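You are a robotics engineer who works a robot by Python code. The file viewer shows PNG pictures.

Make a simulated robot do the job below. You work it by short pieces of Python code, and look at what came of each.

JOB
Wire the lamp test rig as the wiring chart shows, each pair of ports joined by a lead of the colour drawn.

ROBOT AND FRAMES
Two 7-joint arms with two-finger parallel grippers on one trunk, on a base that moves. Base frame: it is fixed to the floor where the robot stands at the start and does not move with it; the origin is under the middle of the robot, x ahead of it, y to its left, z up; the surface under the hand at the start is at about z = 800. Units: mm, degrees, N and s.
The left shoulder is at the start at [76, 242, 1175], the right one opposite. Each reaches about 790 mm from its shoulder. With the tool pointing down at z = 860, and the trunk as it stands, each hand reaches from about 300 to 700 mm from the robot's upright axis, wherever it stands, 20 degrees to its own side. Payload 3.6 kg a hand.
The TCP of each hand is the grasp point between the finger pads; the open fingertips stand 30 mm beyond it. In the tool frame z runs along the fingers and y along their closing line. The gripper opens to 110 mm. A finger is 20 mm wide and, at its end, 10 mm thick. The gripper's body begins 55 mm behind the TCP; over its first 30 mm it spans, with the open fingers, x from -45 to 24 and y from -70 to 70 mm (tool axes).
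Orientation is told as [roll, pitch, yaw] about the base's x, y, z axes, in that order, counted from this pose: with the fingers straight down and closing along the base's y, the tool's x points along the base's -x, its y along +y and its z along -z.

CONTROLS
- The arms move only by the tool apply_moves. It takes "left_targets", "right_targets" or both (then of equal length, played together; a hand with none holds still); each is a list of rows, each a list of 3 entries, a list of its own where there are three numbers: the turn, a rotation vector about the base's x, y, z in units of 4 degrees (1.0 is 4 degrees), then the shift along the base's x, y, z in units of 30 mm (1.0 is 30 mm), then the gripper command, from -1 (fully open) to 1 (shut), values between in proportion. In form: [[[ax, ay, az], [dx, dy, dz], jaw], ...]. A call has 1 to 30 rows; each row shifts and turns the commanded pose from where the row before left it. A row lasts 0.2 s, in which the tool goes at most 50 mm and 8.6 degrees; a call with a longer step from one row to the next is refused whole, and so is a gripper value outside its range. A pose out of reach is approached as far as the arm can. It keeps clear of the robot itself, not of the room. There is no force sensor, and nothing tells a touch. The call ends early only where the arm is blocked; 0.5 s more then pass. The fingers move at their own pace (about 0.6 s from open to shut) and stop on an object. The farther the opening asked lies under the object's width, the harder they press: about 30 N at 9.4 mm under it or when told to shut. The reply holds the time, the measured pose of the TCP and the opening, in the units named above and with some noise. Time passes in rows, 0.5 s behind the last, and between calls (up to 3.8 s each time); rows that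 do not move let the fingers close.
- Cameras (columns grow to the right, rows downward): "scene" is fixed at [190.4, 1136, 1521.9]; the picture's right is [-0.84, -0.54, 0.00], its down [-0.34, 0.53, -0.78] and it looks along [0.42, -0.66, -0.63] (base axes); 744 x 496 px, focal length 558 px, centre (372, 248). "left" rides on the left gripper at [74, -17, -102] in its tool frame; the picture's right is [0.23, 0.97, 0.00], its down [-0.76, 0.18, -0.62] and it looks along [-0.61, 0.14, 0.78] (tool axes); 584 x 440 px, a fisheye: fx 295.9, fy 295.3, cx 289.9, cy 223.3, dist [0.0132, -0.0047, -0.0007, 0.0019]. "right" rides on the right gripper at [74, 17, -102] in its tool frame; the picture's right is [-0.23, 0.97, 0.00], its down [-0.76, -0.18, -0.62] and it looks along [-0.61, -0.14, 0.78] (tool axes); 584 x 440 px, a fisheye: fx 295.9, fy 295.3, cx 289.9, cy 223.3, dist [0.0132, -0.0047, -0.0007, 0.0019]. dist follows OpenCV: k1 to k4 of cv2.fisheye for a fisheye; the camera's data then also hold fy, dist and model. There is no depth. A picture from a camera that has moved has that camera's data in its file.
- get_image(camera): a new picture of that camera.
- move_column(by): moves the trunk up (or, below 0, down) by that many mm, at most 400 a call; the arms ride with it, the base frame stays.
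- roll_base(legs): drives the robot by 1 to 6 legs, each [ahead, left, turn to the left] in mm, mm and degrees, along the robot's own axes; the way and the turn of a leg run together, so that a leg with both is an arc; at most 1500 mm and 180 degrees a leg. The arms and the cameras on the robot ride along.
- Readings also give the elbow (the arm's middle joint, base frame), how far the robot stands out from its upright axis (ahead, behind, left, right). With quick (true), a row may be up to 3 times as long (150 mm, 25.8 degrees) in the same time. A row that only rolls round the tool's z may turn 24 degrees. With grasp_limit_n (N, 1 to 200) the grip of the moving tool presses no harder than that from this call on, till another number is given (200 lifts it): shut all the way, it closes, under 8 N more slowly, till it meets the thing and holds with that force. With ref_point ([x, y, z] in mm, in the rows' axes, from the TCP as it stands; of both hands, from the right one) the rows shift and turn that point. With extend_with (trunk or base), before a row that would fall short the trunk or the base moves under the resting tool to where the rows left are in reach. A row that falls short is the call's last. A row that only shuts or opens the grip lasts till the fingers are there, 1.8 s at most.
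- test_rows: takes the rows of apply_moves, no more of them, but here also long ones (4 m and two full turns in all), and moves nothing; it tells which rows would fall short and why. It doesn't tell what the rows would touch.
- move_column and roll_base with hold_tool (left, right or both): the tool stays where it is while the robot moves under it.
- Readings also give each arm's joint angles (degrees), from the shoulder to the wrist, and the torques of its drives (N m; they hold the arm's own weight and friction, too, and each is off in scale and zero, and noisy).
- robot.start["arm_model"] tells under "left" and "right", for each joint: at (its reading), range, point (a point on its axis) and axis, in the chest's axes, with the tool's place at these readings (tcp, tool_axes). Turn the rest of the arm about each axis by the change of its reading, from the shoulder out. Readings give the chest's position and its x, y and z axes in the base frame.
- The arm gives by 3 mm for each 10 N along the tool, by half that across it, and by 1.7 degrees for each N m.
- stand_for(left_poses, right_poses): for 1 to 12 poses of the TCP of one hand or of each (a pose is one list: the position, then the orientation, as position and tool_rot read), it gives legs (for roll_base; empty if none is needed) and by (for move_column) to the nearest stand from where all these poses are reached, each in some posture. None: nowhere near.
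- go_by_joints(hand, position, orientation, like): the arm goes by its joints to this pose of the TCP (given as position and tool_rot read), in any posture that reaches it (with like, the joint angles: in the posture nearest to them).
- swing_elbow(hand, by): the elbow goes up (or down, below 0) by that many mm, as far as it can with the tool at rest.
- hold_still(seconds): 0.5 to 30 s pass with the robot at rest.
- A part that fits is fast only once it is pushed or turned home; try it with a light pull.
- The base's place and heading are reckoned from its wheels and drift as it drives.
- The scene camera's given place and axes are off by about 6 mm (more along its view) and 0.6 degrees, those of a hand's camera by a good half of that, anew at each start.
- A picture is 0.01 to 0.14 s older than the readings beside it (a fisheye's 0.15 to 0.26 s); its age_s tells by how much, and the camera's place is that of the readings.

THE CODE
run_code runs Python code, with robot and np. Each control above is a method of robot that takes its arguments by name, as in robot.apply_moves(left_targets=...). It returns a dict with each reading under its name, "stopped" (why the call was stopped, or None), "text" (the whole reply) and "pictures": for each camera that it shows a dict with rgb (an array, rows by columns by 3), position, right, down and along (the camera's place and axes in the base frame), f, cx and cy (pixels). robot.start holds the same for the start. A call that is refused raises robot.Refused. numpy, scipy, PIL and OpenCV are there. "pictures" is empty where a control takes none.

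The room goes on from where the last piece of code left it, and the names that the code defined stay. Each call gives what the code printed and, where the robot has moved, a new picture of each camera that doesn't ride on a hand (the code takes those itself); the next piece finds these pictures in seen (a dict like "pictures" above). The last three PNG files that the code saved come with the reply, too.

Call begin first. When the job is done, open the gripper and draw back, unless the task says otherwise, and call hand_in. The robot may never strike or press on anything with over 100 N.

Request:
begin()

```text
The code runs in /workdir/runs/start0.
time: 0.0
left_position: [371.2, 392.3, 1180.2]
left_tool_rot: [-0.1, 0.0, 0.0]
left_width: 110.2
left_joint angles: [11.7, 130.2, 7.6, 111.9, 162.5, -101.4, 52.9]
left_joint torques: [8.12, 7.43, 4.55, -5.13, 0.03, 0.02, 0.1]
left_elbow: [91.5, 477.6, 1378.8]
right_position: [521.1, -355.8, 1148.5]
right_tool_rot: [0.0, 0.0, 0.1]
right_width: 110.0
right_joint angles: [118.8, 53.4, -89.8, 83.6, -131.3, 136.8, 160.1]
right_joint torques: [14.18, -1.99, 6.45, -0.23, 0.01, 0.24, -0.12]
right_elbow: [270.1, -475.7, 1246.5]
trunk travel left (down, up): [-292.0, 471.0]
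robot x, y, heading: [1.4, -4.1, -0.1]
stands out: [572.0, 270.0, 554.0, 539.0]
chest position: [56.9, -0.3, 1178.5]
chest axes: [[0.9878, 0.0, -0.1555], [0.0, 1.0, 0.0], [0.1555, 0.0, 0.9878]]
at 0 s; pictures: scene
```

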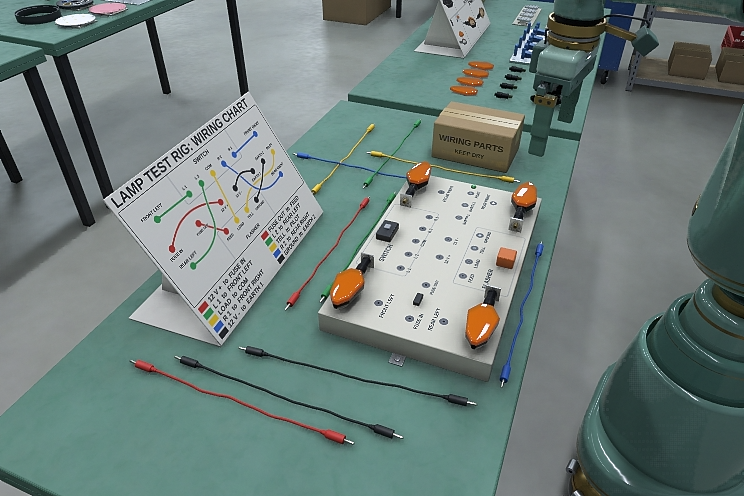

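```python
from PIL import Image
import json
print(robot.start.keys())
print(robot.start['arm_model'])
for c in ['left','right']:
    r=robot.get_image(camera=c)
    p=r['pictures'][c]
    print({k:v for k,v in p.items() if k!='rgb'})
    Image.fromarray(p['rgb']).save(c+'.png')
p=robot.start['pictures']['scene']
print({k:v for k,v in p.items() if k!='rgb'})
Image.fromarray(p['rgb']).crop((90,80,390,360)).resize((1200,1120),Image.LANCZOS).save('s.png')
print(r['text'])
```

```text
dict_keys(['stopped', 'text', 'time', 'left_position', 'left_tool_rot', 'left_width', 'left_joint angles', 'left_joint torques', 'left_elbow', 'right_position', 'right_tool_rot', 'right_width', 'right_joint angles', 'right_joint torques', 'right_elbow', 'trunk travel left (down, up)', 'robot x, y, heading', 'stands out', 'chest position', 'chest axes', 'pictures', 'arm_model'])
{'left': {'at': [11.74, 130.22, 7.6, 111.87, 162.53, -101.4, 52.92], 'range': [[-66.0, 170.0], [-23.0, 147.0], [-147.0, 147.0], [2.0, 144.0], [-164.0, 164.0], [-164.0, 164.0], [-172.0, 172.0]], 'point': [[19.4, 173.7, 0.2], [19.4, 241.7, 0.2], [7.1, 313.2, 59.4], [6.0, 477.4, 206.2], [98.5, 463.6, 230.6], [280.7, 392.4, 239.2], [289.3, 392.4, 184.9]], 'axis': [[0.0, -1.0, 0.0], [0.979, 0.0, 0.2039], [0.1317, -0.7635, -0.6322], [0.2839, 0.6401, -0.7139], [-0.9305, 0.3637, -0.0439], [-0.7601, -0.5227, 0.3861], [-0.1562, -0.0002, 0.9877]], 'slides': [False, False, False, False, False, False, False], 'tcp': [310.4, 392.4, 51.6], 'tool_axes': [[-0.9877, -0.0008, -0.1562], [-0.0008, 1.0, 0.0], [0.1562, 0.0002, -0.9877]]}, 'right': {'at': [118.79, 53.41, -89.82, 83.6, -131.34, 136.81, 160.14], 'range': [[-66.0, 170.0], [-23.0, 147.0], [-147.0, 147.0], [2.0, 144.0], [-164.0, 164.0], [-164.0, 164.0], [-172.0, 172.0]], 'point': [[19.4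, -173.7, 0.2], [19.4, -241.7, 0.2], [68.3, -316.9, 27.1], [202.8, -474.9, 101.2], [285.3, -453.7, 146.9], [433.3, -355.3, 229.0], [441.9, -355.3, 174.7]], 'axis': [[0.0, -1.0, 0.0], [0.482, 0.0, -0.8762], [0.5222, -0.803, 0.2873], [-0.4842, -0.0019, 0.8749], [0.7559, 0.5028, 0.4194], [0.3686, 0.8145, -0.4481], [0.1557, 0.0003, -0.9878]], 'slides': [False, False, False, False, False, False, False], 'tcp': [462.9, -355.2, 41.4], 'tool_axes': [[-0.9878, 0.0003, -0.1557], [0.0002, 1.0, 0.0003], [0.1557, 0.0003, -0.9878]]}}
{'position': array([ 298.1,  374.6, 1281.9]), 'right': array([-2.270e-01,  9.739e-01,  9.000e-04]), 'down': array([0.7622, 0.177 , 0.6226]), 'along': array([ 0.6061,  0.142 , -0.7825]), 'f': 295.9, 'cx': 289.9, 'cy': 223.3, 'fy': 295.3, 'dist': array([ 0.0132, -0.0047, -0.0007,  0.0019]), 'model': 'fisheye', 'age_s': 0.24}
{'position': array([ 447.7, -336.4, 1248.8]), 'right': array([ 2.290e-01,  9.735e-01, -5.000e-04]), 'down': array([ 0.7611, -0.1787,  0.6236]), 'along': array([ 0.607 , -0.1431, -0.7818]), 'f': 295.9, 'cx': 289.9, 'cy': 223.3, 'fy': 295.3, 'dist': array([ 0.0132, -0.0047, -0.0007,  0.0019]), 'model': 'fisheye', 'age_s': 0.212}
{'position': array([ 190.4, 1136. , 1521.9]), 'right': array([-0.8412, -0.5407,  0.    ]), 'down': array([-0.3385,  0.5267, -0.7798]), 'along': array([ 0.4216, -0.6559, -0.6261]), 'f': 557.7, 'cx': 372.0, 'cy': 248.0, 'age_s': 0.131}
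taken
at 0 s; pictures: left.png, right.png, s.png
```

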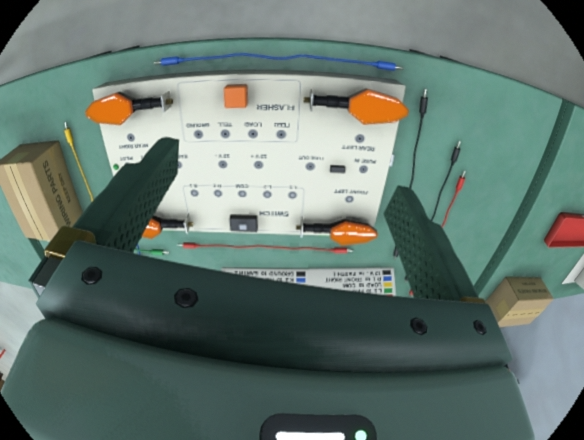

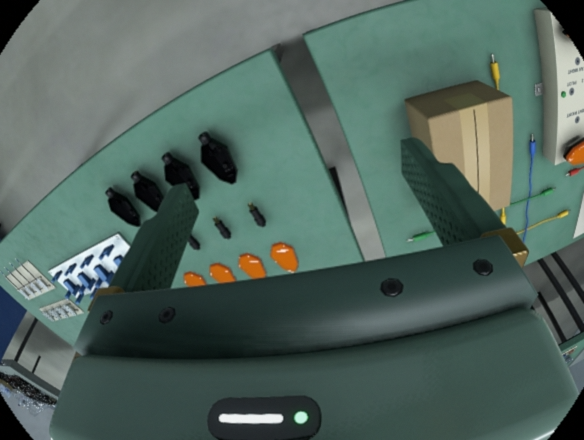

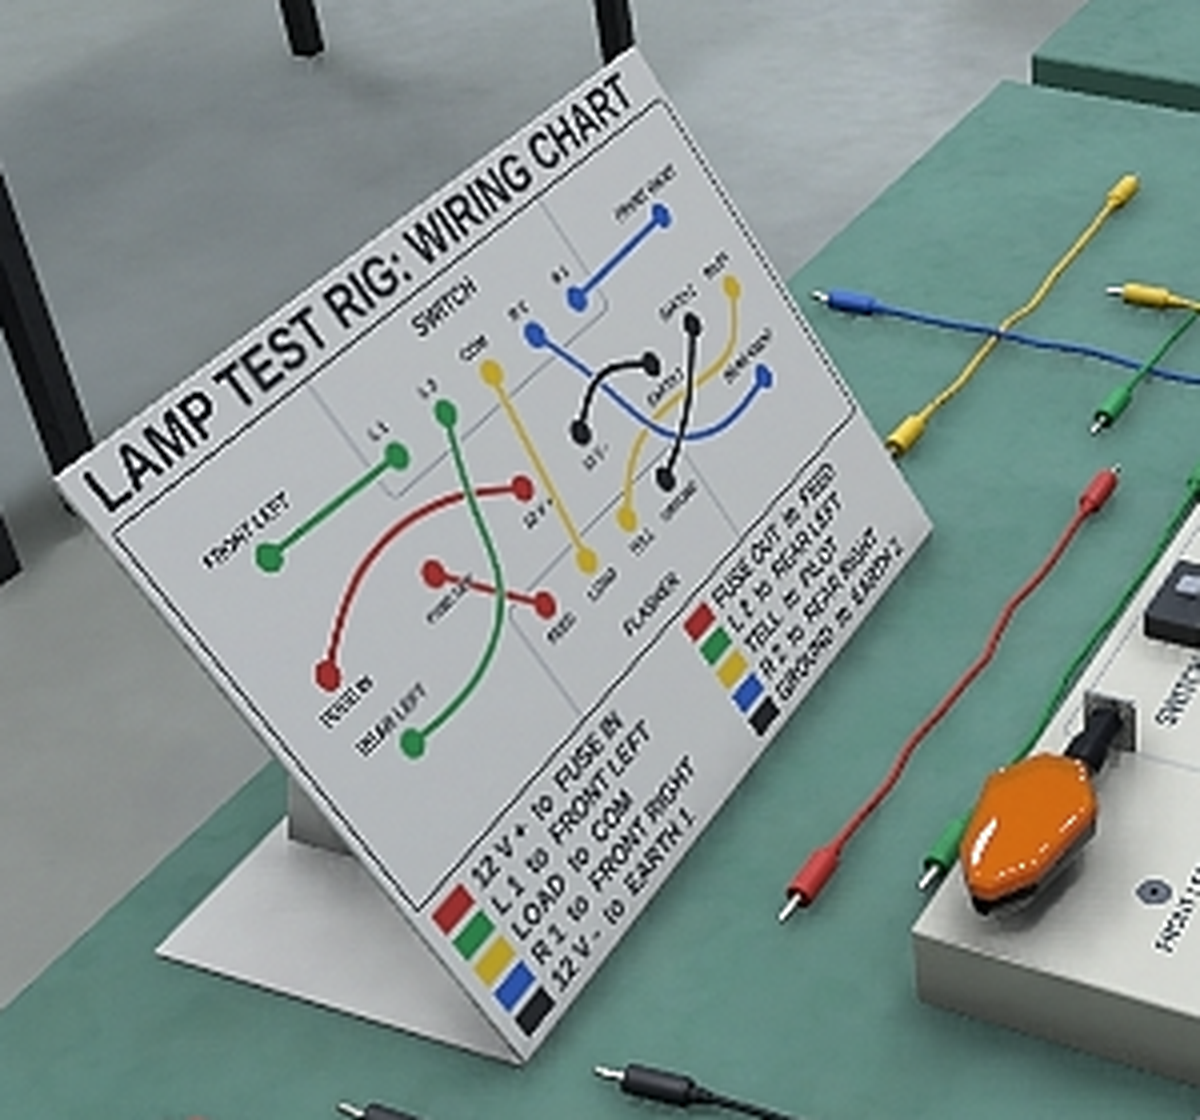

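```python
import time, cv2
from scipy.spatial.transform import Rotation as Rot
from scipy.optimize import least_squares
np.set_printoptions(precision=1,suppress=True,linewidth=160)
R0=np.diag([-1.,1,-1])
def rpy2R(r): return Rot.from_euler('xyz',r,degrees=True).as_matrix()@R0
def R2rpy(R): return Rot.from_matrix(R@R0).as_euler('xyz',degrees=True)
def camR(p):
    M=np.array([p['right'],p['down'],p['along']]).T
    U,_,V=np.linalg.svd(M); return U@V
def ray(p,u,v):
    if p.get('model')=='fisheye':
        x=(u-p['cx'])/p['f']; y=(v-p['cy'])/p['fy']; td=np.hypot(x,y); k=p['dist']; t=td
        for _ in range(10): t=td/(1+k[0]*t**2+k[1]*t**4+k[2]*t**6+k[3]*t**8)
        s=np.sin(t)/max(td,1e-9); d=np.array([x*s,y*s,np.cos(t)])
    else:
        d=np.array([(u-p['cx'])/p['f'],(v-p['cy'])/p['f'],1]); d/=np.linalg.norm(d)
    return camR(p)@d
def proj(p,X):
    X=np.asarray(X,float); c=(X-p['position'])@camR(p)
    if p.get('model')=='fisheye':
        r=np.hypot(c[...,0],c[...,1]); t=np.arctan2(r,c[...,2]); k=p['dist']
        td=t*(1+k[0]*t**2+k[1]*t**4+k[2]*t**6+k[3]*t**8); s=td/np.maximum(r,1e-9)
        return np.stack([p['cx']+p['f']*c[...,0]*s,p['cy']+p['fy']*c[...,1]*s],-1)
    return np.stack([p['cx']+p['f']*c[...,0]/c[...,2],p['cy']+p['f']*c[...,1]/c[...,2]],-1)
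def onz(p,u,v,z):
    d=ray(p,u,v); return p['position']+d*(z-p['position'][2])/d[2]
def tri(obs):
    A=np.zeros((3,3));b=np.zeros(3)
    for p,u,v in obs:
        d=ray(p,u,v);M=np.eye(3)-np.outer(d,d);A+=M;b+=M@p['position']
    return np.linalg.solve(A,b)
S0=robot.start['pictures']['scene']
L0=robot.get_image(camera='left')['pictures']['left']
print('FRONT LEFT',tri([(S0,378,302),(L0,349,199)]))
print('REAR LEFT',tri([(S0,443,322),(L0,360,138)]))
print('REAR RIGHT',tri([(S0,493,203),(L0,131,137)]))
print('blue end',tri([(S0,505,375),(L0,385,65)]))
print('red end',tri([(S0,293,299),(L0,342,250)]))
for n,uv in dict(tablefront=(495,495),tf2=(580,140),tb=(0,415),tb2=(340,100),chartfl=(220,345),chartfr=(323,212),red1=(140,365),red2=(338,438),bk1=(187,361),bk2=(385,431),bk3=(253,351),bk4=(460,400),y1=(370,128),y2=(317,187),b1=(302,155),y3=(376,153),y4=(509,179),g1=(417,123),g2=(368,183),box1=(432,158),box2=(508,172)).items(): print(n,onz(S0,*uv,800))
Image.fromarray(S0['rgb']).crop((280,90,560,400)).resize((1120,1240),Image.LANCZOS).save('s.png')
```

```text
FRONT LEFT [558.3 545.1 843.5]
REAR LEFT [442.6 524.5 840.8]
REAR RIGHT [515.6 145.6 839. ]
blue end [320.1 537.4 798.4]
red end [713.2 591.6 807.5]
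tablefront [254.4 733.3 800. ]
tf2 [ 453.9 -322.1  800. ]
tb [ 930.6 1020.5  800. ]
tb2 [1154.4 -181.   800. ]
chartfl [751.5 740.8 800. ]
chartfr [839.1 330.5 800. ]
red1 [830.8 843.  800. ]
red2 [479.9 776.9 800. ]
bk1 [772.4 795.5 800. ]
bk2 [428.5 730.2 800. ]
bk3 [695.3 720.5 800. ]
bk4 [359.7 621.5 800. ]
y1 [974.  -72.6 800. ]
y2 [913.4 254.7 800. ]
b1 [1039.8  152.4  800. ]
y3 [883.   39.1 800. ]
y4 [540.5 -27.9 800. ]
g1 [ 877.6 -171.8  800. ]
g2 [820.4 173.7 800. ]
box1 [747.  -17.1 800. ]
box2 [555.1 -57.7 800. ]
at 0 s; pictures: s.png
```

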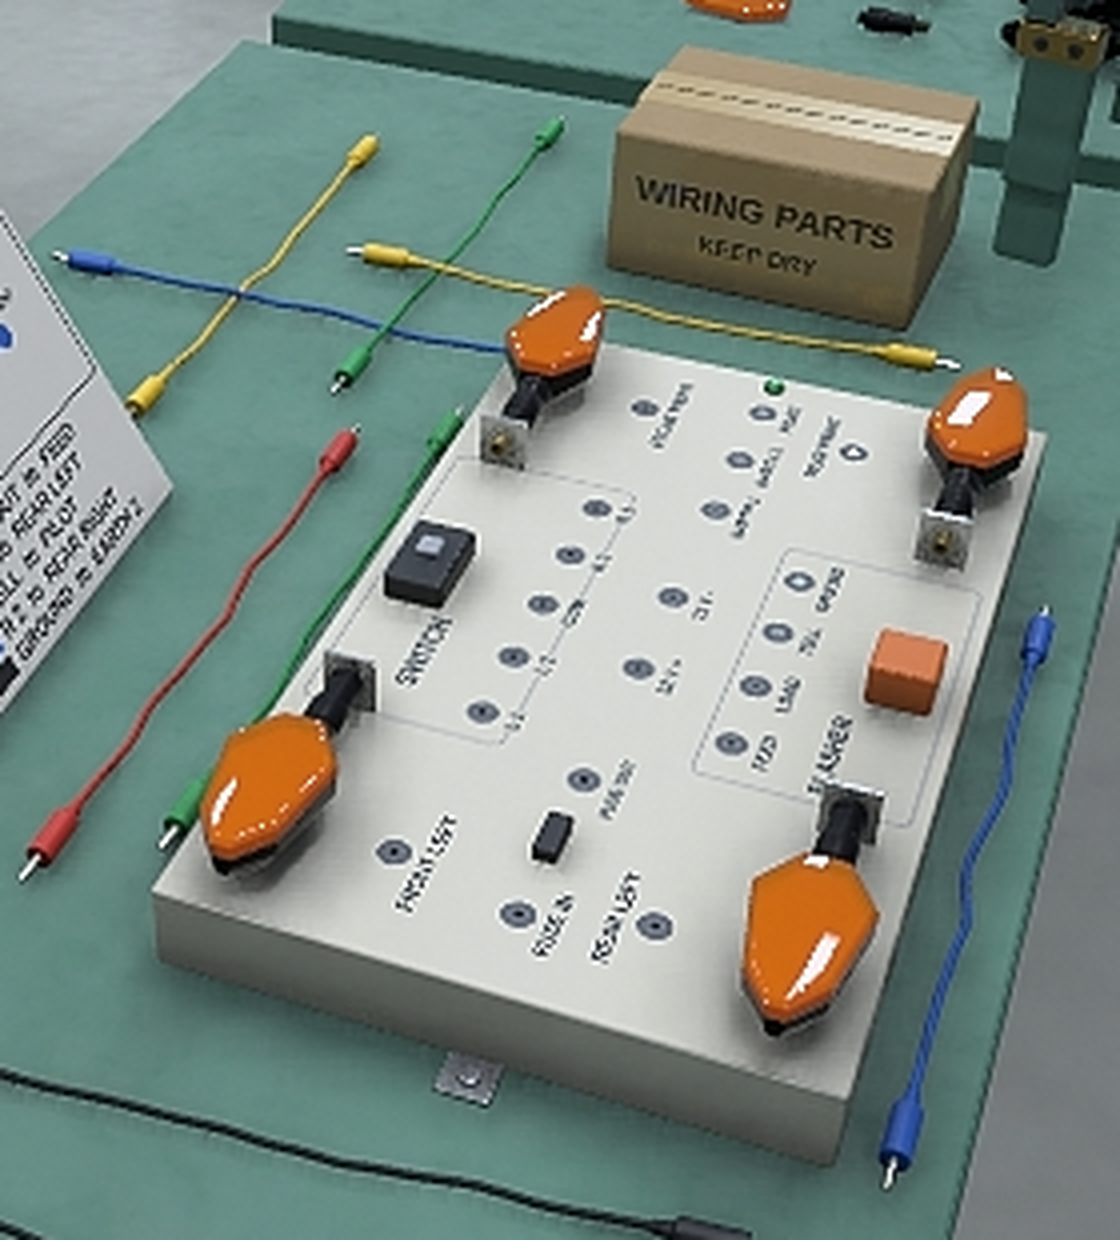

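```python
r=robot.roll_base(legs=[[0,0,10.8],[20,245,0]])
print(r['text'])
for c in ['left','right']:
    p=robot.get_image(camera=c)['pictures'][c]
    Image.fromarray(p['rgb'][::-1,::-1]).save(c+'.png')
```

```text
time: 3.0
left_position: [261.5, 699.1, 1180.3]
left_tool_rot: [0.0, 0.0, 11.0]
left_width: 110.2
left_joint angles: [11.7, 130.3, 7.6, 111.9, 162.6, -101.4, 52.9]
left_joint torques: [8.22, 7.41, 4.59, -4.88, 0.01, 0.02, 0.1]
left_elbow: [-27.6, 726.4, 1378.3]
right_position: [550.2, -6.3, 1147.5]
right_tool_rot: [0.0, 0.0, 10.9]
right_width: 110.0
right_joint angles: [118.9, 53.4, -89.9, 83.5, -131.3, 136.9, 160.1]
right_joint torques: [13.64, -1.83, 6.54, -0.49, -0.04, 0.24, -0.09]
right_elbow: [330.0, -172.4, 1248.0]
trunk travel left (down, up): [-292.0, 471.0]
robot x, y, heading: [-29.8, 239.3, 11.1]
stands out: [573.0, 277.0, 555.0, 538.0]
chest position: [27.6, 253.1, 1179.0]
chest axes: [[0.9699, 0.1874, -0.1554], [-0.1898, 0.9818, -0.0005], [0.1525, 0.03, 0.9878]]
at 3 s; pictures: scene, left.png, right.png
```

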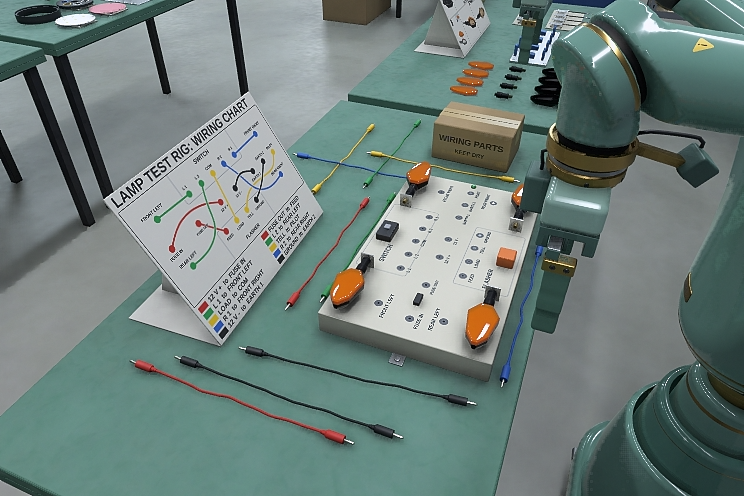

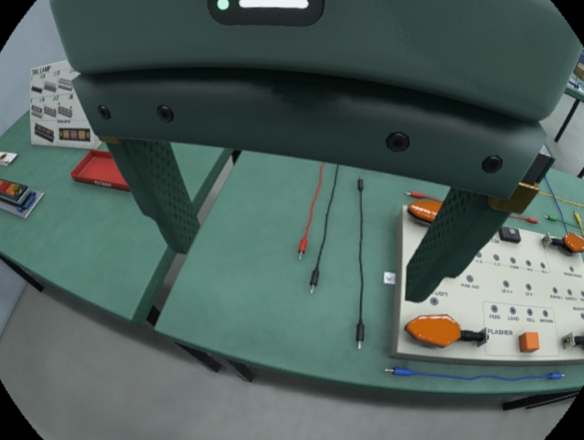

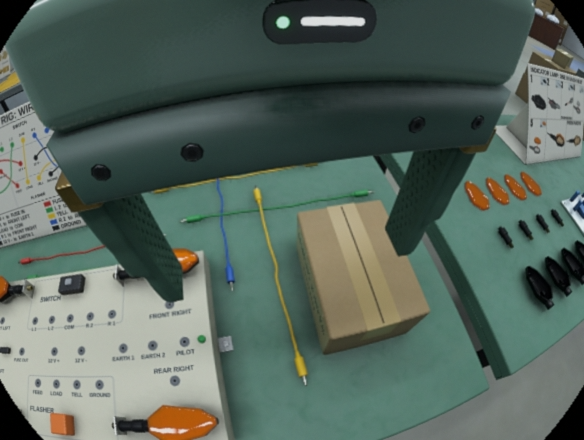

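```python
lib=r'''
import time, cv2, datetime, pickle
from PIL import Image, ImageDraw
from scipy.spatial.transform import Rotation as Rot
from scipy.optimize import least_squares
def Rz(a): return Rot.from_euler('z',a,degrees=True).as_matrix()
def Ry(a): return Rot.from_euler('y',a,degrees=True).as_matrix()
def Rx(a): return Rot.from_euler('x',a,degrees=True).as_matrix()
def unit(v): v=np.asarray(v,float); return v/np.linalg.norm(v)
def rv(R): return Rot.from_matrix(R).as_rotvec(degrees=True)
def vr(v): return Rot.from_rotvec(v,degrees=True).as_matrix()
def ori(yaw=0,pitch=0,roll=0): return Rz(yaw)@Ry(pitch)@Rx(roll)@R0
def w2b(p): return WR@np.asarray(p,float)+Wt
def b2w(p): return WR.T@(np.asarray(p,float)-Wt)
def upd(r):
    if 'left_position' in r: ST.update({k:v for k,v in r.items() if k not in('pictures',)})
    if r.get('stopped'): print('STOPPED:',r['stopped'])
    return r
def pose(h): return b2w(ST[h+'_position']), WR.T@rpy2R(ST[h+'_tool_rot'])
def jaw_of(w): return float(np.clip(1-w/55.,-1,1))
def show(hs=('left','right')):
    for h in hs:
        p,R=pose(h); print(h,p,R2rpy(R),'w',ST[h+'_width'],'q',np.round(ST[h+'_joint angles']).astype(int),'elb',b2w(ST[h+'_elbow']).round())
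def mkrows(p0,Ra,p1,Rb,n,jaw,ease=True):
    s=np.linspace(0,1,n+1)
    if ease and n>2: s=0.5*s+0.5*(1-np.cos(np.pi*s))/2
    d=WR@(np.asarray(p1,float)-p0); w=WR@rv(Rb@Ra.T)
    return [[(w*ds/4).tolist(),(d*ds/30).tolist(),jaw] for ds in np.diff(s)]
def nrows(p0,Ra,p1,Rb,v,wv):
    return int(max(1,np.ceil(np.linalg.norm(np.asarray(p1,float)-p0)/v),np.ceil(np.linalg.norm(rv(Rb@Ra.T))/wv)))
def sync(h): CMD[h]=list(pose(h))
def go(L=None,R=None,v=30,wv=6,test=False,**kw):
    # L,R: (pos or None, rot or None[, width])
    T={h:t for h,t in (('left',L),('right',R)) if t is not None}; n=1; G={}
    for h,t in T.items():
        p1=CMD[h][0] if t[0] is None else np.asarray(t[0],float); Rb=CMD[h][1] if t[1] is None else t[1]
        j=jaw_of(t[2]) if len(t)>2 and t[2] is not None else JAW[h]
        G[h]=(p1,Rb,j); n=max(n,nrows(*CMD[h],p1,Rb,v,wv))
    if test: n=min(n,30)
    rows={h:mkrows(*CMD[h],g[0],g[1],n,g[2]) for h,g in G.items()}
    if test: return robot.test_rows(**{h+'_targets':x for h,x in rows.items()})['text']
    ok=True
    for i in range(0,n,30):
        r=upd(robot.apply_moves(**{h+'_targets':x[i:i+30] for h,x in rows.items()},**kw))
        if r.get('stopped') or 'short' in r['text']:
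            print(r['text'][:600]); ok=False; break
    for h,g in G.items():
        JAW[h]=g[2]
        if ok: CMD[h]=[g[0].copy(),g[1].copy()]
        else: sync(h)
        p,Rm=pose(h); e=np.linalg.norm(p-g[0]); ea=np.linalg.norm(rv(Rm@g[1].T))
        if e>4 or ea>2: print('off',h,p-g[0],rv(Rm@g[1].T))
    return ok
def mv(h,p=None,R=None,w=None,**kw): return go(**{h[0].upper():(p,R,w)},**kw)
def gj(h,p,R,like=None):
    kw={} if like is None else {'like':[float(x) for x in like]}
    r=upd(robot.go_by_joints(hand=h,position=w2b(p).tolist(),orientation=R2rpy(WR@R).tolist(),**kw)); sync(h); return r
def wait(s=0.5): return upd(robot.hold_still(seconds=s))
def snap(c):
    p=dict(robot.get_image(camera=c)['pictures'][c]); Rc=camR(p); p['name']=c
    p['position']=b2w(p['position']); Rc=WR.T@Rc
    p['right'],p['down'],p['along']=Rc.T
    if c!='scene':
        p['raw']=(p['position'].copy(),Rc.copy()); p['tp'],p['tR']=pose(c)
    return p
def save(p,name,flip=True,box=None,sc=1):
    a=p['rgb'] if isinstance(p,dict) else p
    im=Image.fromarray(np.ascontiguousarray(a))
    if box: im=im.crop(box)
    if sc!=1: im=im.resize((int(im.width*sc),int(im.height*sc)),Image.BICUBIC)
    if flip: im=im.rotate(180)
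    im.save(name+'.png')
'''
open('lib1.py','w').write(lib); exec(lib)
WR=Rz(11.0); Wt=np.array([-29.8,239.3,0]); ST={}; CMD={}; JAW={'left':-1.,'right':-1.}
upd(r); sync('left'); sync('right'); show()
print(mv('left',[520,100,1080],ori(0,10),test=True))
print(mv('left',[520,100,1080],ori(0,10)))
show(['left']); print(ST['text'])
g=robot.get_image(camera='left'); print(g.keys())
p=snap('left'); save(p,'left',sc=2)
```

```text
left [ 373.7  395.8 1180.3] [0. 0. 0.] w 110.2 q [  12  130    8  112  163 -101   53] elb [  95.  478. 1378.]
right [ 522.5 -351.8 1147.5] [ 0.   0.  -0.1] w 110.0 q [ 119   53  -90   84 -131  137  160] elb [ 275. -473. 1248.]
left hand would fall short: row 9, 10, 11, 12 (row 9: joint 1, 2 at its end (1 is at the shoulder); short by 4.0 mm and 0.0 degrees; another posture of the arm reaches the last pose; with extend_with the robot looks for a place from which the rows are in reach)
time: 5.3
left_position: [421.3, 491.1, 1100.6]
left_tool_rot: [0.1, 8.1, 10.8]
left_width: 110.2
left_joint angles: [-64.2, 146.8, 88.0, 91.6, 155.3, -125.8, 104.3]
left_joint torques: [16.83, -0.97, 5.93, -2.2, 0.09, 0.12, 0.03]
left_elbow: [235.3, 687.9, 1250.0]
left hand out of reach, approached as far as the arm can: row 9 (row 9: joint 1, 2 at its end (1 is at the shoulder); short by 4.0 mm and 0.0 degrees)
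right_position: [550.4, -7.9, 1147.8]
right_tool_rot: [0.0, 0.0, 10.9]
right_width: 110.0
right_joint angles: [121.0, 53.3, -91.6, 83.4, -130.1, 136.6, 160.2]
right_joint torques: [13
off left [-29.1  61.1  20.6] [ 0.1 -1.9 -0.2]
False
left [ 490.9  161.1 1100.6] [ 0.1  8.1 -0.2] w 110.2 q [ -64  147   88   92  155 -126  104] elb [ 346.  390. 1250.]
time: 5.3
left_position: [421.3, 491.1, 1100.6]
left_tool_rot: [0.1, 8.1, 10.8]
left_width: 110.2
left_joint angles: [-64.2, 146.8, 88.0, 91.6, 155.3, -125.8, 104.3]
left_joint torques: [16.83, -0.97, 5.93, -2.2, 0.09, 0.12, 0.03]
left_elbow: [235.3, 687.9, 1250.0]
left hand out of reach, approached as far as the arm can: row 9 (row 9: joint 1, 2 at its end (1 is at the shoulder); short by 4.0 mm and 0.0 degrees)
right_position: [550.4, -7.9, 1147.8]
right_tool_rot: [0.0, 0.0, 10.9]
right_width: 110.0
right_joint angles: [121.0, 53.3, -91.6, 83.4, -130.1, 136.6, 160.2]
right_joint torques: [13.34, -2.02, 6.74, -0.52, 0.02, 0.1, -0.08]
right_elbow: [330.0, -172.4, 1248.0]
left joints allow a turn about the tool's z of: [270.0, -70.0]
trunk travel left (down, up): [-292.0, 471.0]
robot x, y, heading: [-29.6, 239.0, 11.1]
stands out: [572.0, 277.0, 454.0, 539.0]
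chest position: [29.1, 254.0, 1173.7]
chest axes: [[0.9692, 0.1874, -0.1597], [-0.1898, 0.9818, -0.0002], [0.1567, 0.0305, 0.9872]]
dict_keys(['stopped', 'text', 'taken', 'pictures'])
at 5 s; pictures: scene, left.png
```

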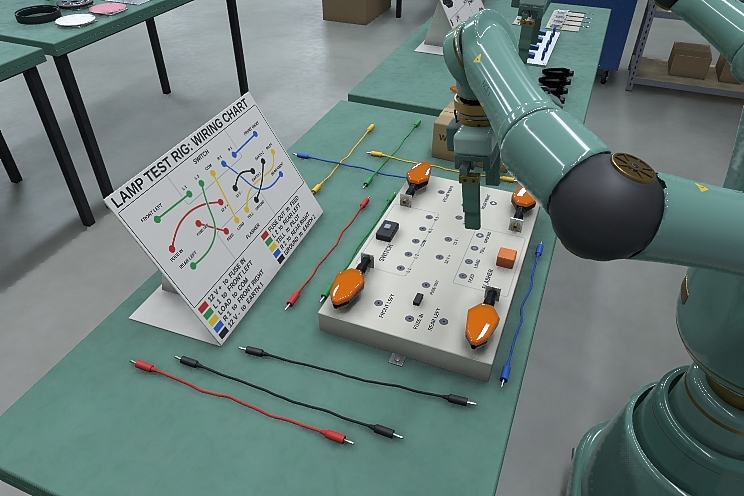

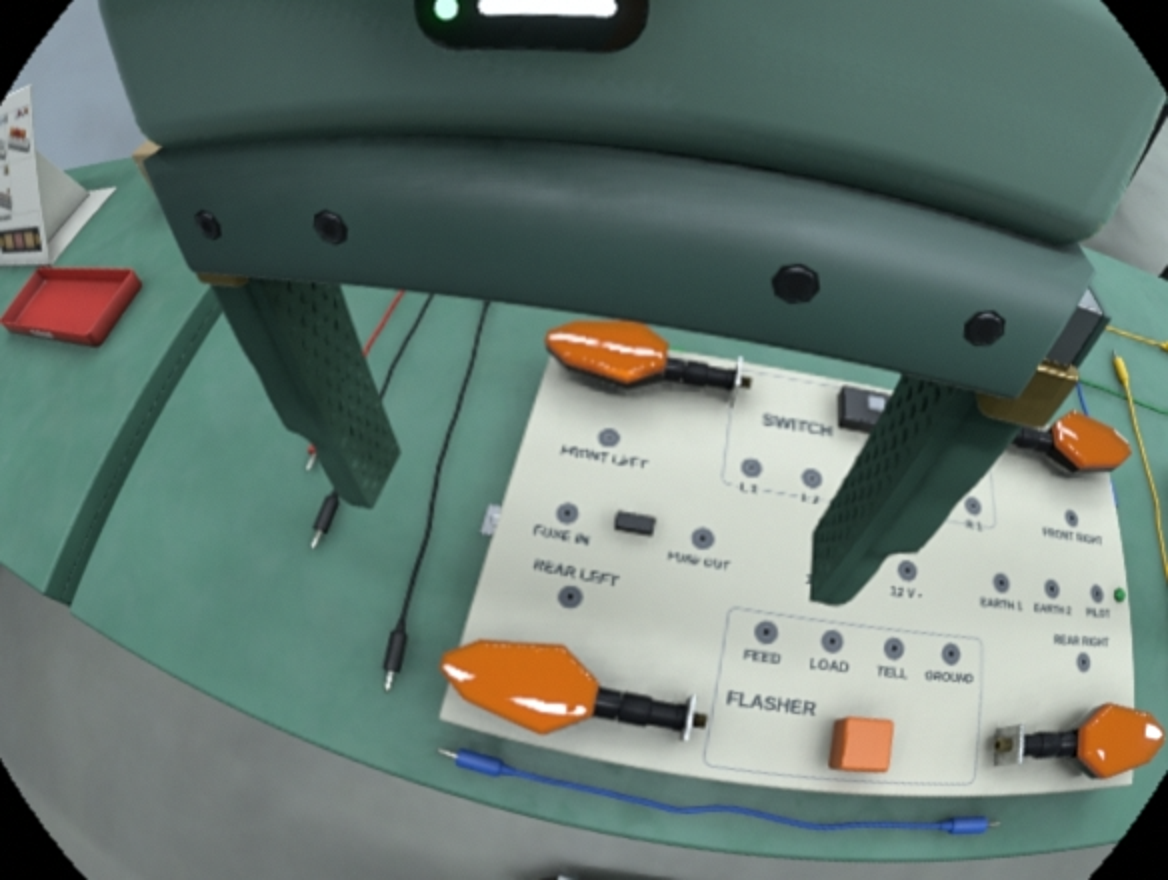

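```python
lib=r'''
AM=robot.start['arm_model']
def rod(a,t):
    K=np.array([[0,-a[2],a[1]],[a[2],0,-a[0]],[-a[1],a[0],0]]); return np.eye(3)+np.sin(t)*K+(1-np.cos(t))*K@K
KM={h:dict(at=np.array(m['at']),rg=np.array(m['range']),pt=np.array(m['point']),ax=np.array([unit(a) for a in m['axis']]),tcp=np.array(m['tcp']),R=Rot.from_matrix(np.array(m['tool_axes']).T).as_matrix()) for h,m in AM.items()}
def chest(): return b2w(ST['chest position']), WR.T@Rot.from_matrix(np.array(ST['chest axes']).T).as_matrix()
def fk(h,q,ch=None):
    m=KM[h]; t,R=chest() if ch is None else ch; P=[];A=[]
    for i in range(7):
        P.append(R@m['pt'][i]+t); A.append(R@m['ax'][i])
        Q=rod(m['ax'][i],np.radians(q[i]-m['at'][i])); t=t+R@(m['pt'][i]-Q@m['pt'][i]); R=R@Q
    return R@m['tcp']+t,R@m['R'],np.array(P),np.array(A)
def ik(h,p,R,q0,ch=None,it=80,center=0.0):
    ch=chest() if ch is None else ch; q=np.array(q0,float); rg=KM[h]['rg']; mid=rg.mean(1); hw=(rg[:,1]-rg[:,0])/2
    for k in range(it):
        pp,RR,P,A=fk(h,q,ch); e=np.r_[(p-pp)/300,np.radians(rv(R@RR.T))]
        J=np.r_[np.cross(A,pp-P).T/300,A.T]; Ji=J.T@np.linalg.inv(J@J.T+1e-3*np.eye(6))
        dq=np.degrees(Ji@e)
        if center and k<it-10: dq+=(np.eye(7)-np.linalg.pinv(J)@J)@(-center*((q-mid)/hw)**5*30)
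        m=np.abs(dq).max(); dq*=min(1,20/max(m,1e-9)); q=np.clip(q+dq,rg[:,0],rg[:,1])
        if m<0.02 and (not center or k>=it-10): break
    pp,RR,P,A=fk(h,q,ch)
    return q,np.linalg.norm(p-pp)+5*np.linalg.norm(rv(R@RR.T)),np.minimum(q-rg[:,0],rg[:,1]-q).min(),P
def iks(h,p,R,n=30,ch=None):
    rg=KM[h]['rg']; out=[]; rs=np.random.RandomState(0)
    for i in range(n):
        q,e,m,P=ik(h,np.asarray(p,float),R,rg[:,0]+(rg[:,1]-rg[:,0])*rs.uniform(.1,.9,7),ch,center=1)
        if e<2 and all(np.abs(q-o[0]).max()>25 for o in out): out.append((q,m,P))
    return sorted(out,key=lambda o:-o[1])
def piks(h,p,R,n=30,ch=None,k=5):
    for q,m,P in iks(h,p,R,n,ch)[:k]: print('  ',q.round(),'margin',round(m),'elb',P[3].round(),'wr',P[5].round())
'''
open('lib2.py','w').write(lib); exec(lib)
print(fk('left',ST['left_joint angles'])[0],pose('left')[0])
t=time.time()
for nm,R in dict(down=ori(0,0),fromleft=ori(-90,-20),fromnear=ori(0,-20),diag=ori(-45,-20)).items():
    print(nm); piks('left',[550,0,900],R)
print(time.time()-t)
print(robot.stand_for(left_poses=[list(w2b([550,0,900]))+list(R2rpy(WR@ori(-45,-20)))])['text'])
```

```text
[ 490.7  161.6 1101.6] [ 490.9  161.1 1100.6]
down
   [  80.    3.  -73.   66.  105. -117.   98.] margin 26 elb [ 378.  232. 1075.] wr [ 550.    0. 1090.]
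   [ 100.    2. -109.   66. -106.   87. -144.] margin 25 elb [ 393.  230. 1168.] wr [ 550.    0. 1090.]
   [ 56. -20. -19.  66. 115. 155. 142.] margin 3 elb [310. 128. 992.] wr [ 550.    0. 1090.]
   [  56.  -21.  -18.   66.   66. -155.   94.] margin 2 elb [308. 126. 992.] wr [ 550.    0. 1090.]
fromleft
   [  90.   15.  -93.   75. -108.   77.  126.] margin 38 elb [ 385.  299. 1120.] wr [ 550.   65. 1078.]
   [ 76.  13. -70.  75. 105. -96.  -5.] margin 36 elb [ 369.  290. 1058.] wr [ 550.   65. 1078.]
   [ 50. -16. -13.  75. 139. 144.  60.] margin 7 elb [298. 151. 966.] wr [ 550.   65. 1078.]
fromnear
   [  82.   10.  -85.   85.   86. -103.  107.] margin 33 elb [ 380.  270. 1083.] wr [ 485.    0. 1078.]
   [ 106.    6. -116.   85. -123.   73. -115.] margin 29 elb [ 393.  249. 1193.] wr [ 485.    0. 1078.]
   [  61.    2.  -55.   85.  162.  127. -169.] margin 2 elb [335. 231. 989.] wr [ 485.    0. 1078.]
   [ 42. -21. -23.  85. 117. 133. 155.] margin 2 elb [259. 123. 945.] wr [ 485.    0. 1078.]
diag
   [ 77.  15. -76.  86.  88. -93.  50.] margin 38 elb [ 367.  300. 1059.] wr [ 504.   46. 1078.]
   [ 107.   12. -118.   86. -106.   55. -162.] margin 10 elb [ 390.  284. 1198.] wr [ 504.   46. 1078.]
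   [ 43. -17. -18.  86. 135. 133. 112.] margin 6 elb [270. 146. 942.] wr [ 504.   46. 1078.]
8.571512937545776
legs: []
by: 0.0
at 5 s; pictures: scene
```

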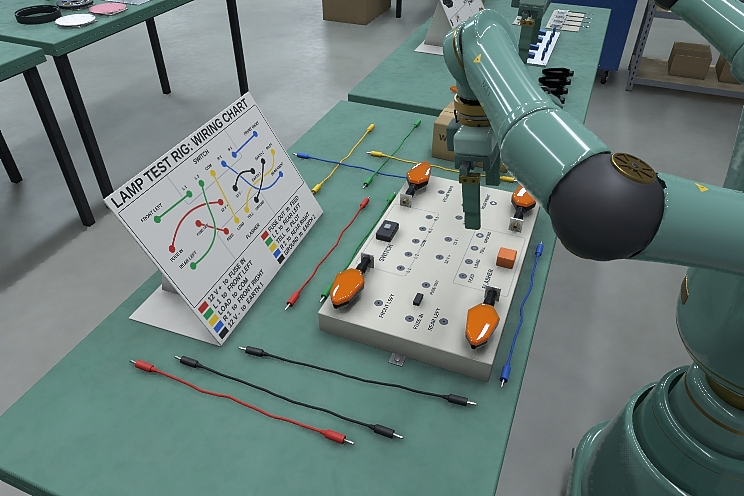

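```python
for nm,R in dict(down=ori(0,0),fromright=ori(90,-20),diag=ori(45,-20)).items():
    print(nm); piks('right',[550,0,900],R,n=20)
print('L'); piks('left',[530,120,1080],ori(0,0),n=20)
q,e,m,P=ik('left',np.array([530,120,1080.]),ori(0,0),[80,20,-70,80,105,-117,98],center=1); print(q,e,m,P[3])
r=gj('left',[530,120,1080],ori(0,0),like=q); show()
```

```text
down
   [ 101.    3. -109.   67. -106.   87. -144.] margin 26 elb [ 393. -230. 1169.] wr [ 550.   -0. 1090.]
   [  76.    2.  -66.   67.  102. -124.  100.] margin 25 elb [ 371. -225. 1057.] wr [ 550.   -0. 1090.]
   [ 56. -19. -20.  67. 115. 157. 141.] margin 4 elb [ 310. -127.  990.] wr [ 550.   -0. 1090.]
fromright
   [  90.   16.  -93.   76. -108.   77.  125.] margin 39 elb [ 383. -298. 1120.] wr [ 550.  -65. 1078.]
   [ 76.  14. -70.  76. 105. -96.  -5.] margin 37 elb [ 367. -288. 1058.] wr [ 550.  -65. 1078.]
   [ 50. -16. -12.  76. 139. 145.  59.] margin 7 elb [ 297. -148.  964.] wr [ 550.  -65. 1078.]
diag
   [ 76.  16. -75.  87.  88. -93.  50.] margin 39 elb [ 366. -299. 1058.] wr [ 504.  -46. 1078.]
   [ 107.   13. -118.   87. -106.   55. -163.] margin 9 elb [ 389. -283. 1198.] wr [ 504.  -46. 1078.]
   [ 43. -16. -18.  87. 135. 134. 111.] margin 7 elb [ 269. -143.  940.] wr [ 504.  -46. 1078.]
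   [  73.   15.  -71.   87. -152.   97.  171.] margin 1 elb [ 361. -295. 1044.] wr [ 504.  -46. 1078.]
L
   [ 114.   26.  -94.   86.  141. -115.   99.] margin 23 elb [ 364.  356. 1244.] wr [ 530.  120. 1270.]
   [ 123.   25. -107.   86. -100.  103. -154.] margin 18 elb [ 354.  349. 1283.] wr [ 530.  120. 1270.]
[ 114.1   26.1  -93.7   86.4  141.3 -114.9   98.5] 2.991522308951089e-13 22.732508381154872 [ 363.7  355.6 1244.4]
left [ 530.   120.5 1080.5] [-0.2  0.1 -0. ] w 110.2 q [ 114   26  -94   87  142 -114   98] elb [ 364.  359. 1246.]
right [ 522.5 -352.6 1147.6] [ 0.   0.1 -0.1] w 110.0 q [ 121   53  -92   83 -130  136  160] elb [ 275. -473. 1248.]
at 12 s; pictures: scene
```

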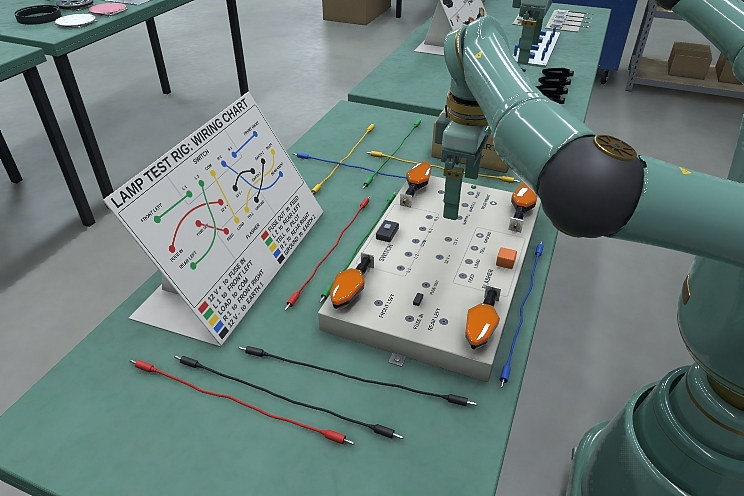

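```python
pix={'FRONT LEFT':(609,437),'FUSE IN':(567,513),'FUSE OUT':(703,538),'REAR LEFT':(570,597),'L1':(751,468),'L2':(812,478),'R1':(973,506),'FRONT RIGHT':(1071,518),'12V-':(907,570),'EARTH1':(1001,582),'EARTH2':(1051,588),'PILOT':(1097,594),'REAR RIGHT':(1083,662),'FEED':(766,632),'LOAD':(832,641),'TELL':(894,648),'GROUND':(951,654)}
PORT={k:onz(p,583.5-U/2,439.5-V/2,841) for k,(U,V) in pix.items()}
PORT['COM']=(PORT['L1']+PORT['R1'])/2; PORT['R2']=(PORT['COM']+PORT['R1'])/2
PORT['12V+']=PORT['12V-']+[0,64,0]
for k,v in PORT.items(): print(k,v)
def avgpose(h,n=4):
    P=[];Rs=[]
    for i in range(n):
        wait(0.5); a,b=pose(h); P.append(a); Rs.append(b)
    return np.mean(P,0),Rot.from_matrix(np.array(Rs)).mean().as_matrix(),np.std(P,0)
SV={'left':[],'right':[]}
def survey(h,poses):
    for pos,R in poses:
        t=mv(h,pos,R,test=True)
        if 'short' in t: print('skip',pos,t[:150]); continue
        mv(h,pos,R); a,b,s=avgpose(h); p=snap(h); p['ap'],p['aR']=a,b; p['cp'],p['cR']=CMD[h]; SV[h].append(p)
        print(np.round(a-CMD[h][0],2).tolist(),np.round(rv(b@CMD[h][1].T),2).tolist(),np.round(s,2).tolist(),np.round(ST[h+'_joint angles']))
survey('left',[([600,100,980],ori(0,0)),([600,0,960],ori(0,-10)),([560,-100,960],ori(-30,-10))])
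save(SV['left'][1],'left',sc=2)
```

```text
FRONT LEFT [644.5 190.  841. ]
FUSE IN [579.8 205.6 841. ]
FUSE OUT [580.3 112.1 841. ]
REAR LEFT [522.7 189.8 841. ]
L1 [639.8  84.9 841. ]
L2 [640.5  38.9 841. ]
R1 [640.8 -97.5 841. ]
FRONT RIGHT [ 645.6 -202.4  841. ]
12V- [581.  -37.2 841. ]
EARTH1 [ 581.6 -119.9  841. ]
EARTH2 [ 581.7 -170.8  841. ]
PILOT [ 581.1 -223.5  841. ]
REAR RIGHT [ 524.6 -202.3  841. ]
FEED [523.4  61.8 841. ]
LOAD [523.7  16.4 841. ]
TELL [524.1 -29.1 841. ]
GROUND [523.9 -74.7 841. ]
COM [640.3  -6.3 841. ]
R2 [640.6 -51.9 841. ]
12V+ [581.   26.8 841. ]
[-0.88, -0.34, 0.45] [-0.1, -0.1, 0.1] [0.01, 0.05, 0.05] [ 101.   16.  -93.   65.  126. -107.   84.]
[0.63, -0.03, -0.1] [0.1, 0.05, 0.12] [0.01, 0.04, 0.0] [ 99.   3. -94.  61. 113. -98.  89.]
[0.5, -0.6, -1.12] [0.26, -0.15, -0.05] [0.0, 0.0, 0.04] [ 96. -10. -89.  56. 110. -97.  65.]
at 22 s; pictures: scene, left.png
```

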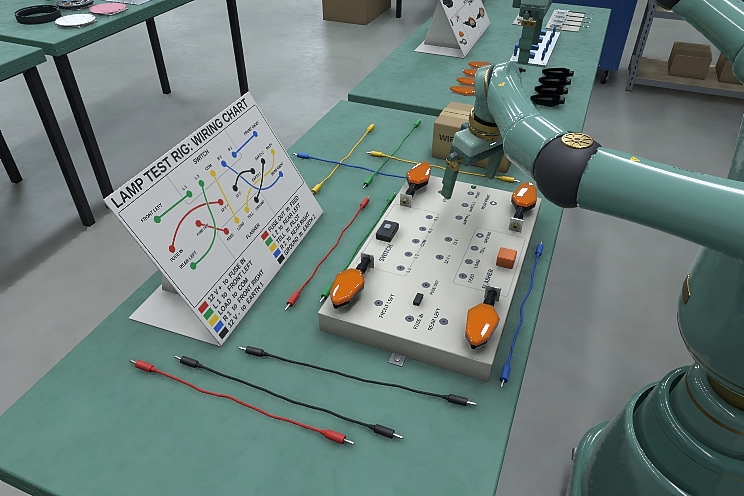

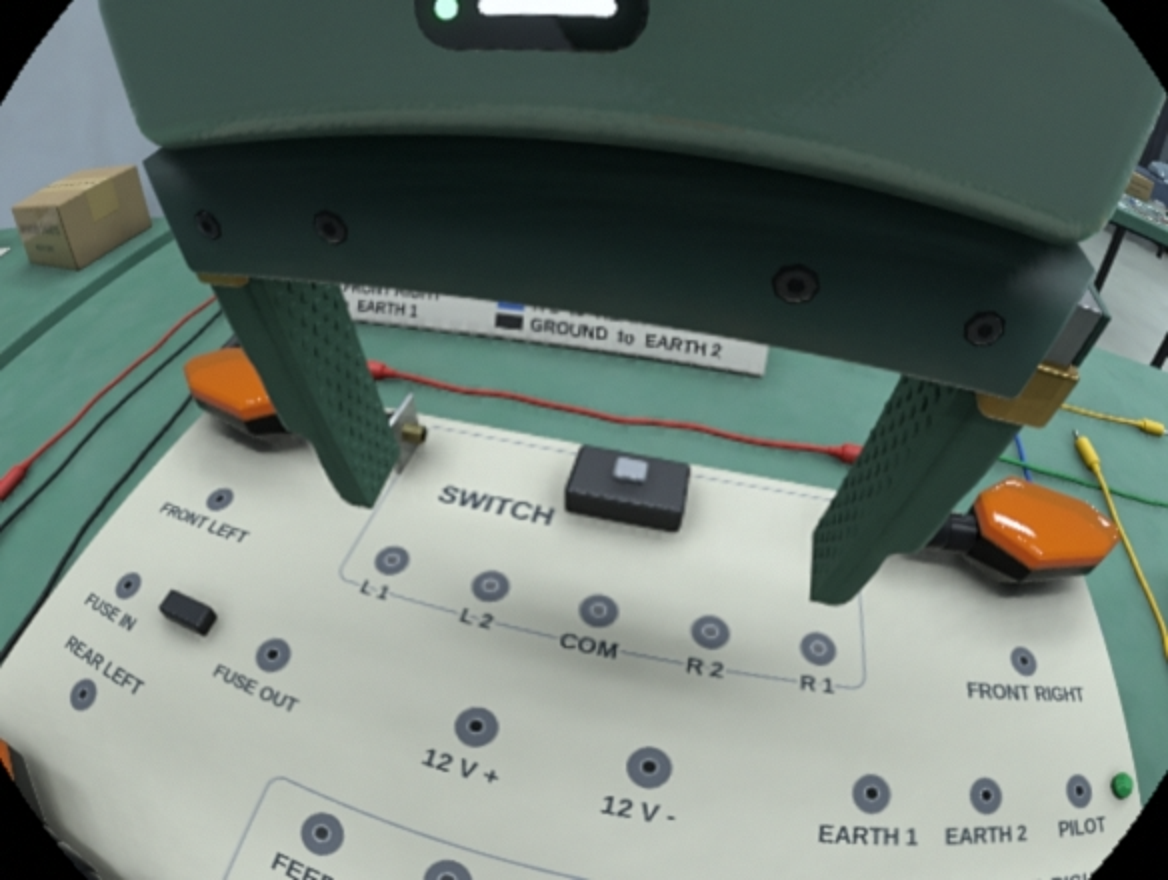

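```python
survey('left',[([580,-60,930],ori(-80,-20)),([580,60,920],ori(-100,-15)),([560,150,930],ori(-45,-20)),([560,20,930],ori(20,0)),([600,30,1000],ori(0,20)),([580,30,1000],ori(-140,0)),([570,60,930],ori(-45,-5,10)),([570,100,1060],ori(-45,0))])
lib=r'''
def rect(p,c,ex,ey,w,h,s):
    # picture of the plane through c; ex to the right, ey downward; w,h in mm; s px per mm
    a=(np.arange(int(w*s))-(int(w*s)-1)/2)/s; b=(np.arange(int(h*s))-(int(h*s)-1)/2)/s
    X=np.asarray(c,float)+a[None,:,None]*np.asarray(ex,float)+b[:,None,None]*np.asarray(ey,float)
    uv=proj(p,X).astype(np.float32)
    return cv2.remap(np.ascontiguousarray(p['rgb']),uv[...,0],uv[...,1],cv2.INTER_CUBIC)
def top(p,c,w,h,s): return rect(p,c,[0,-1,0],[-1,0,0],w,h,s)
def findsock(p,X,search=8):
    s=4; W=2*(search+11); im=top(p,X,W,W,s).astype(np.float32).mean(2)
    yy,xx=np.mgrid[-42:43,-42:43]/s; rr=np.hypot(xx,yy); T=np.clip((rr-SOCKR)/1.0+.5,0,1).astype(np.float32); mask=((rr>4)&(rr<10.4)).astype(np.float32)
    res=cv2.matchTemplate(im,T,cv2.TM_CCOEFF_NORMED,mask=mask); res[~np.isfinite(res)]=0
    j,i=np.unravel_index(res.argmax(),res.shape)
    if min(i,j)==0 or i==res.shape[1]-1 or j==res.shape[0]-1: return None,0
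    di=(res[j,i-1]-res[j,i+1])/(2*(res[j,i-1]-2*res[j,i]+res[j,i+1])); dj=(res[j-1,i]-res[j+1,i])/(2*(res[j-1,i]-2*res[j,i]+res[j+1,i]))
    a=(i+di+42-(im.shape[1]-1)/2)/s; b=(j+dj+42-(im.shape[0]-1)/2)/s
    return np.asarray(X)+[-b,-a,0],float(res[j,i])
'''
open('lib3.py','w').write(lib); exec(lib); SOCKR=8.0
Image.fromarray(top(SV['left'][1],PORT['12V+'],80,80,8)).save('a.png')
for p in SV['left'][:3]:
    print([(k,np.round((findsock(p,v)[0]-v)[:2],1).tolist(),round(findsock(p,v)[1],2)) for k,v in PORT.items() if findsock(p,v)[1]>0.7])
```

```text
[0.08, 0.52, -0.55] [-0.1, -0.02, 0.3] [0.04, 0.01, 0.05] [ 86.   3. -78.  61. 107. -89.   2.]
[-0.62, -1.25, -2.72] [-0.1, 0.02, 0.2] [0.44, 0.22, 0.33] [  83.   16.  -76.   67.  115. -100.  -21.]
[0.32, -0.52, -0.3] [0.33, -0.33, -0.03] [0.01, 0.05, 0.0] [ 83.  39. -80.  97.  98. -85.  37.]
[0.21, 0.25, -0.7] [0.34, 0.23, -0.15] [0.13, 0.23, 0.17] [  94.    7.  -94.   66.  119. -102.  112.]
skip [600, 30, 1000] left hand would fall short: row 4, 5 (row 4: the arm is stretched; short by 5.0 mm and 2.0 degrees; the last pose is in reach with the trunk moved by 
[-1.22, 0.12, -0.62] [-0.19, 0.23, 0.0] [0.0, 0.0, 0.04] [  89.    4.  -68.   62.  118. -130.  -40.]
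[-0.45, 0.72, -1.1] [0.21, -0.07, -0.18] [0.01, 0.04, 0.0] [  86.   14.  -82.   79.  102. -110.   54.]
[-0.45, 1.34, 0.65] [0.14, -0.14, 0.0] [0.09, 0.04, 0.26] [ 102.   18.  -80.   74.  134. -127.   55.]
[('FRONT LEFT', [-7.6, 2.3], 0.97), ('FUSE IN', [-7.0, 2.4], 0.97), ('FUSE OUT', [-7.3, 2.5], 0.98), ('REAR LEFT', [-6.9, 2.8], 0.98), ('L1', [-7.2, 1.9], 0.96), ('L2', [-7.6, 2.3], 0.97), ('R1', [-7.6, 2.3], 0.97), ('FRONT RIGHT', [-7.9, 1.8], 0.95), ('12V-', [-7.7, 1.7], 0.98), ('EARTH1', [-8.1, 1.6], 0.97), ('EARTH2', [-8.1, 0.9], 0.97), ('R2', [-7.4, 2.2], 0.97), ('12V+', [-7.8, -0.2], 0.98)]
[('FRONT LEFT', [-6.4, 6.1], 0.96), ('FUSE IN', [-6.1, 6.4], 0.96), ('FUSE OUT', [-6.5, 6.2], 0.98), ('REAR LEFT', [-6.1, 7.0], 0.98), ('L1', [-6.0, 5.2], 0.97), ('L2', [-6.8, 5.5], 0.96), ('R1', [-6.8, 5.3], 0.97), ('FRONT RIGHT', [-7.2, 4.7], 0.97), ('12V-', [-6.9, 5.0], 0.99), ('EARTH1', [-7.4, 4.7], 0.98), ('EARTH2', [-7.5, 4.0], 0.98), ('PILOT', [-6.7, 4.9], 0.97), ('FEED', [-6.5, 5.7], 0.98), ('COM', [-6.7, 5.1], 0.94), ('R2', [-6.8, 5.2], 0.95), ('12V+', [-7.0, 3.2], 0.98)]
[('L1', [-5.3, 8.2], 0.96), ('FRONT RIGHT', [-7.4, 8.1], 0.96), ('12V-', [-6.4, 8.0], 0.98), ('EARTH1', [-7.1, 8.0], 0.97), ('EARTH2', [-7.2, 7.3], 0.97), ('REAR RIGHT', [-6.6, 7.5], 0.97), ('GROUND', [-5.8, 8.2], 0.97), ('COM', [-6.0, 8.0], 0.97), ('R2', [-6.4, 8.2], 0.97), ('12V+', [-6.3, 6.2], 0.97)]
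at 56 s; pictures: scene, a.png
```

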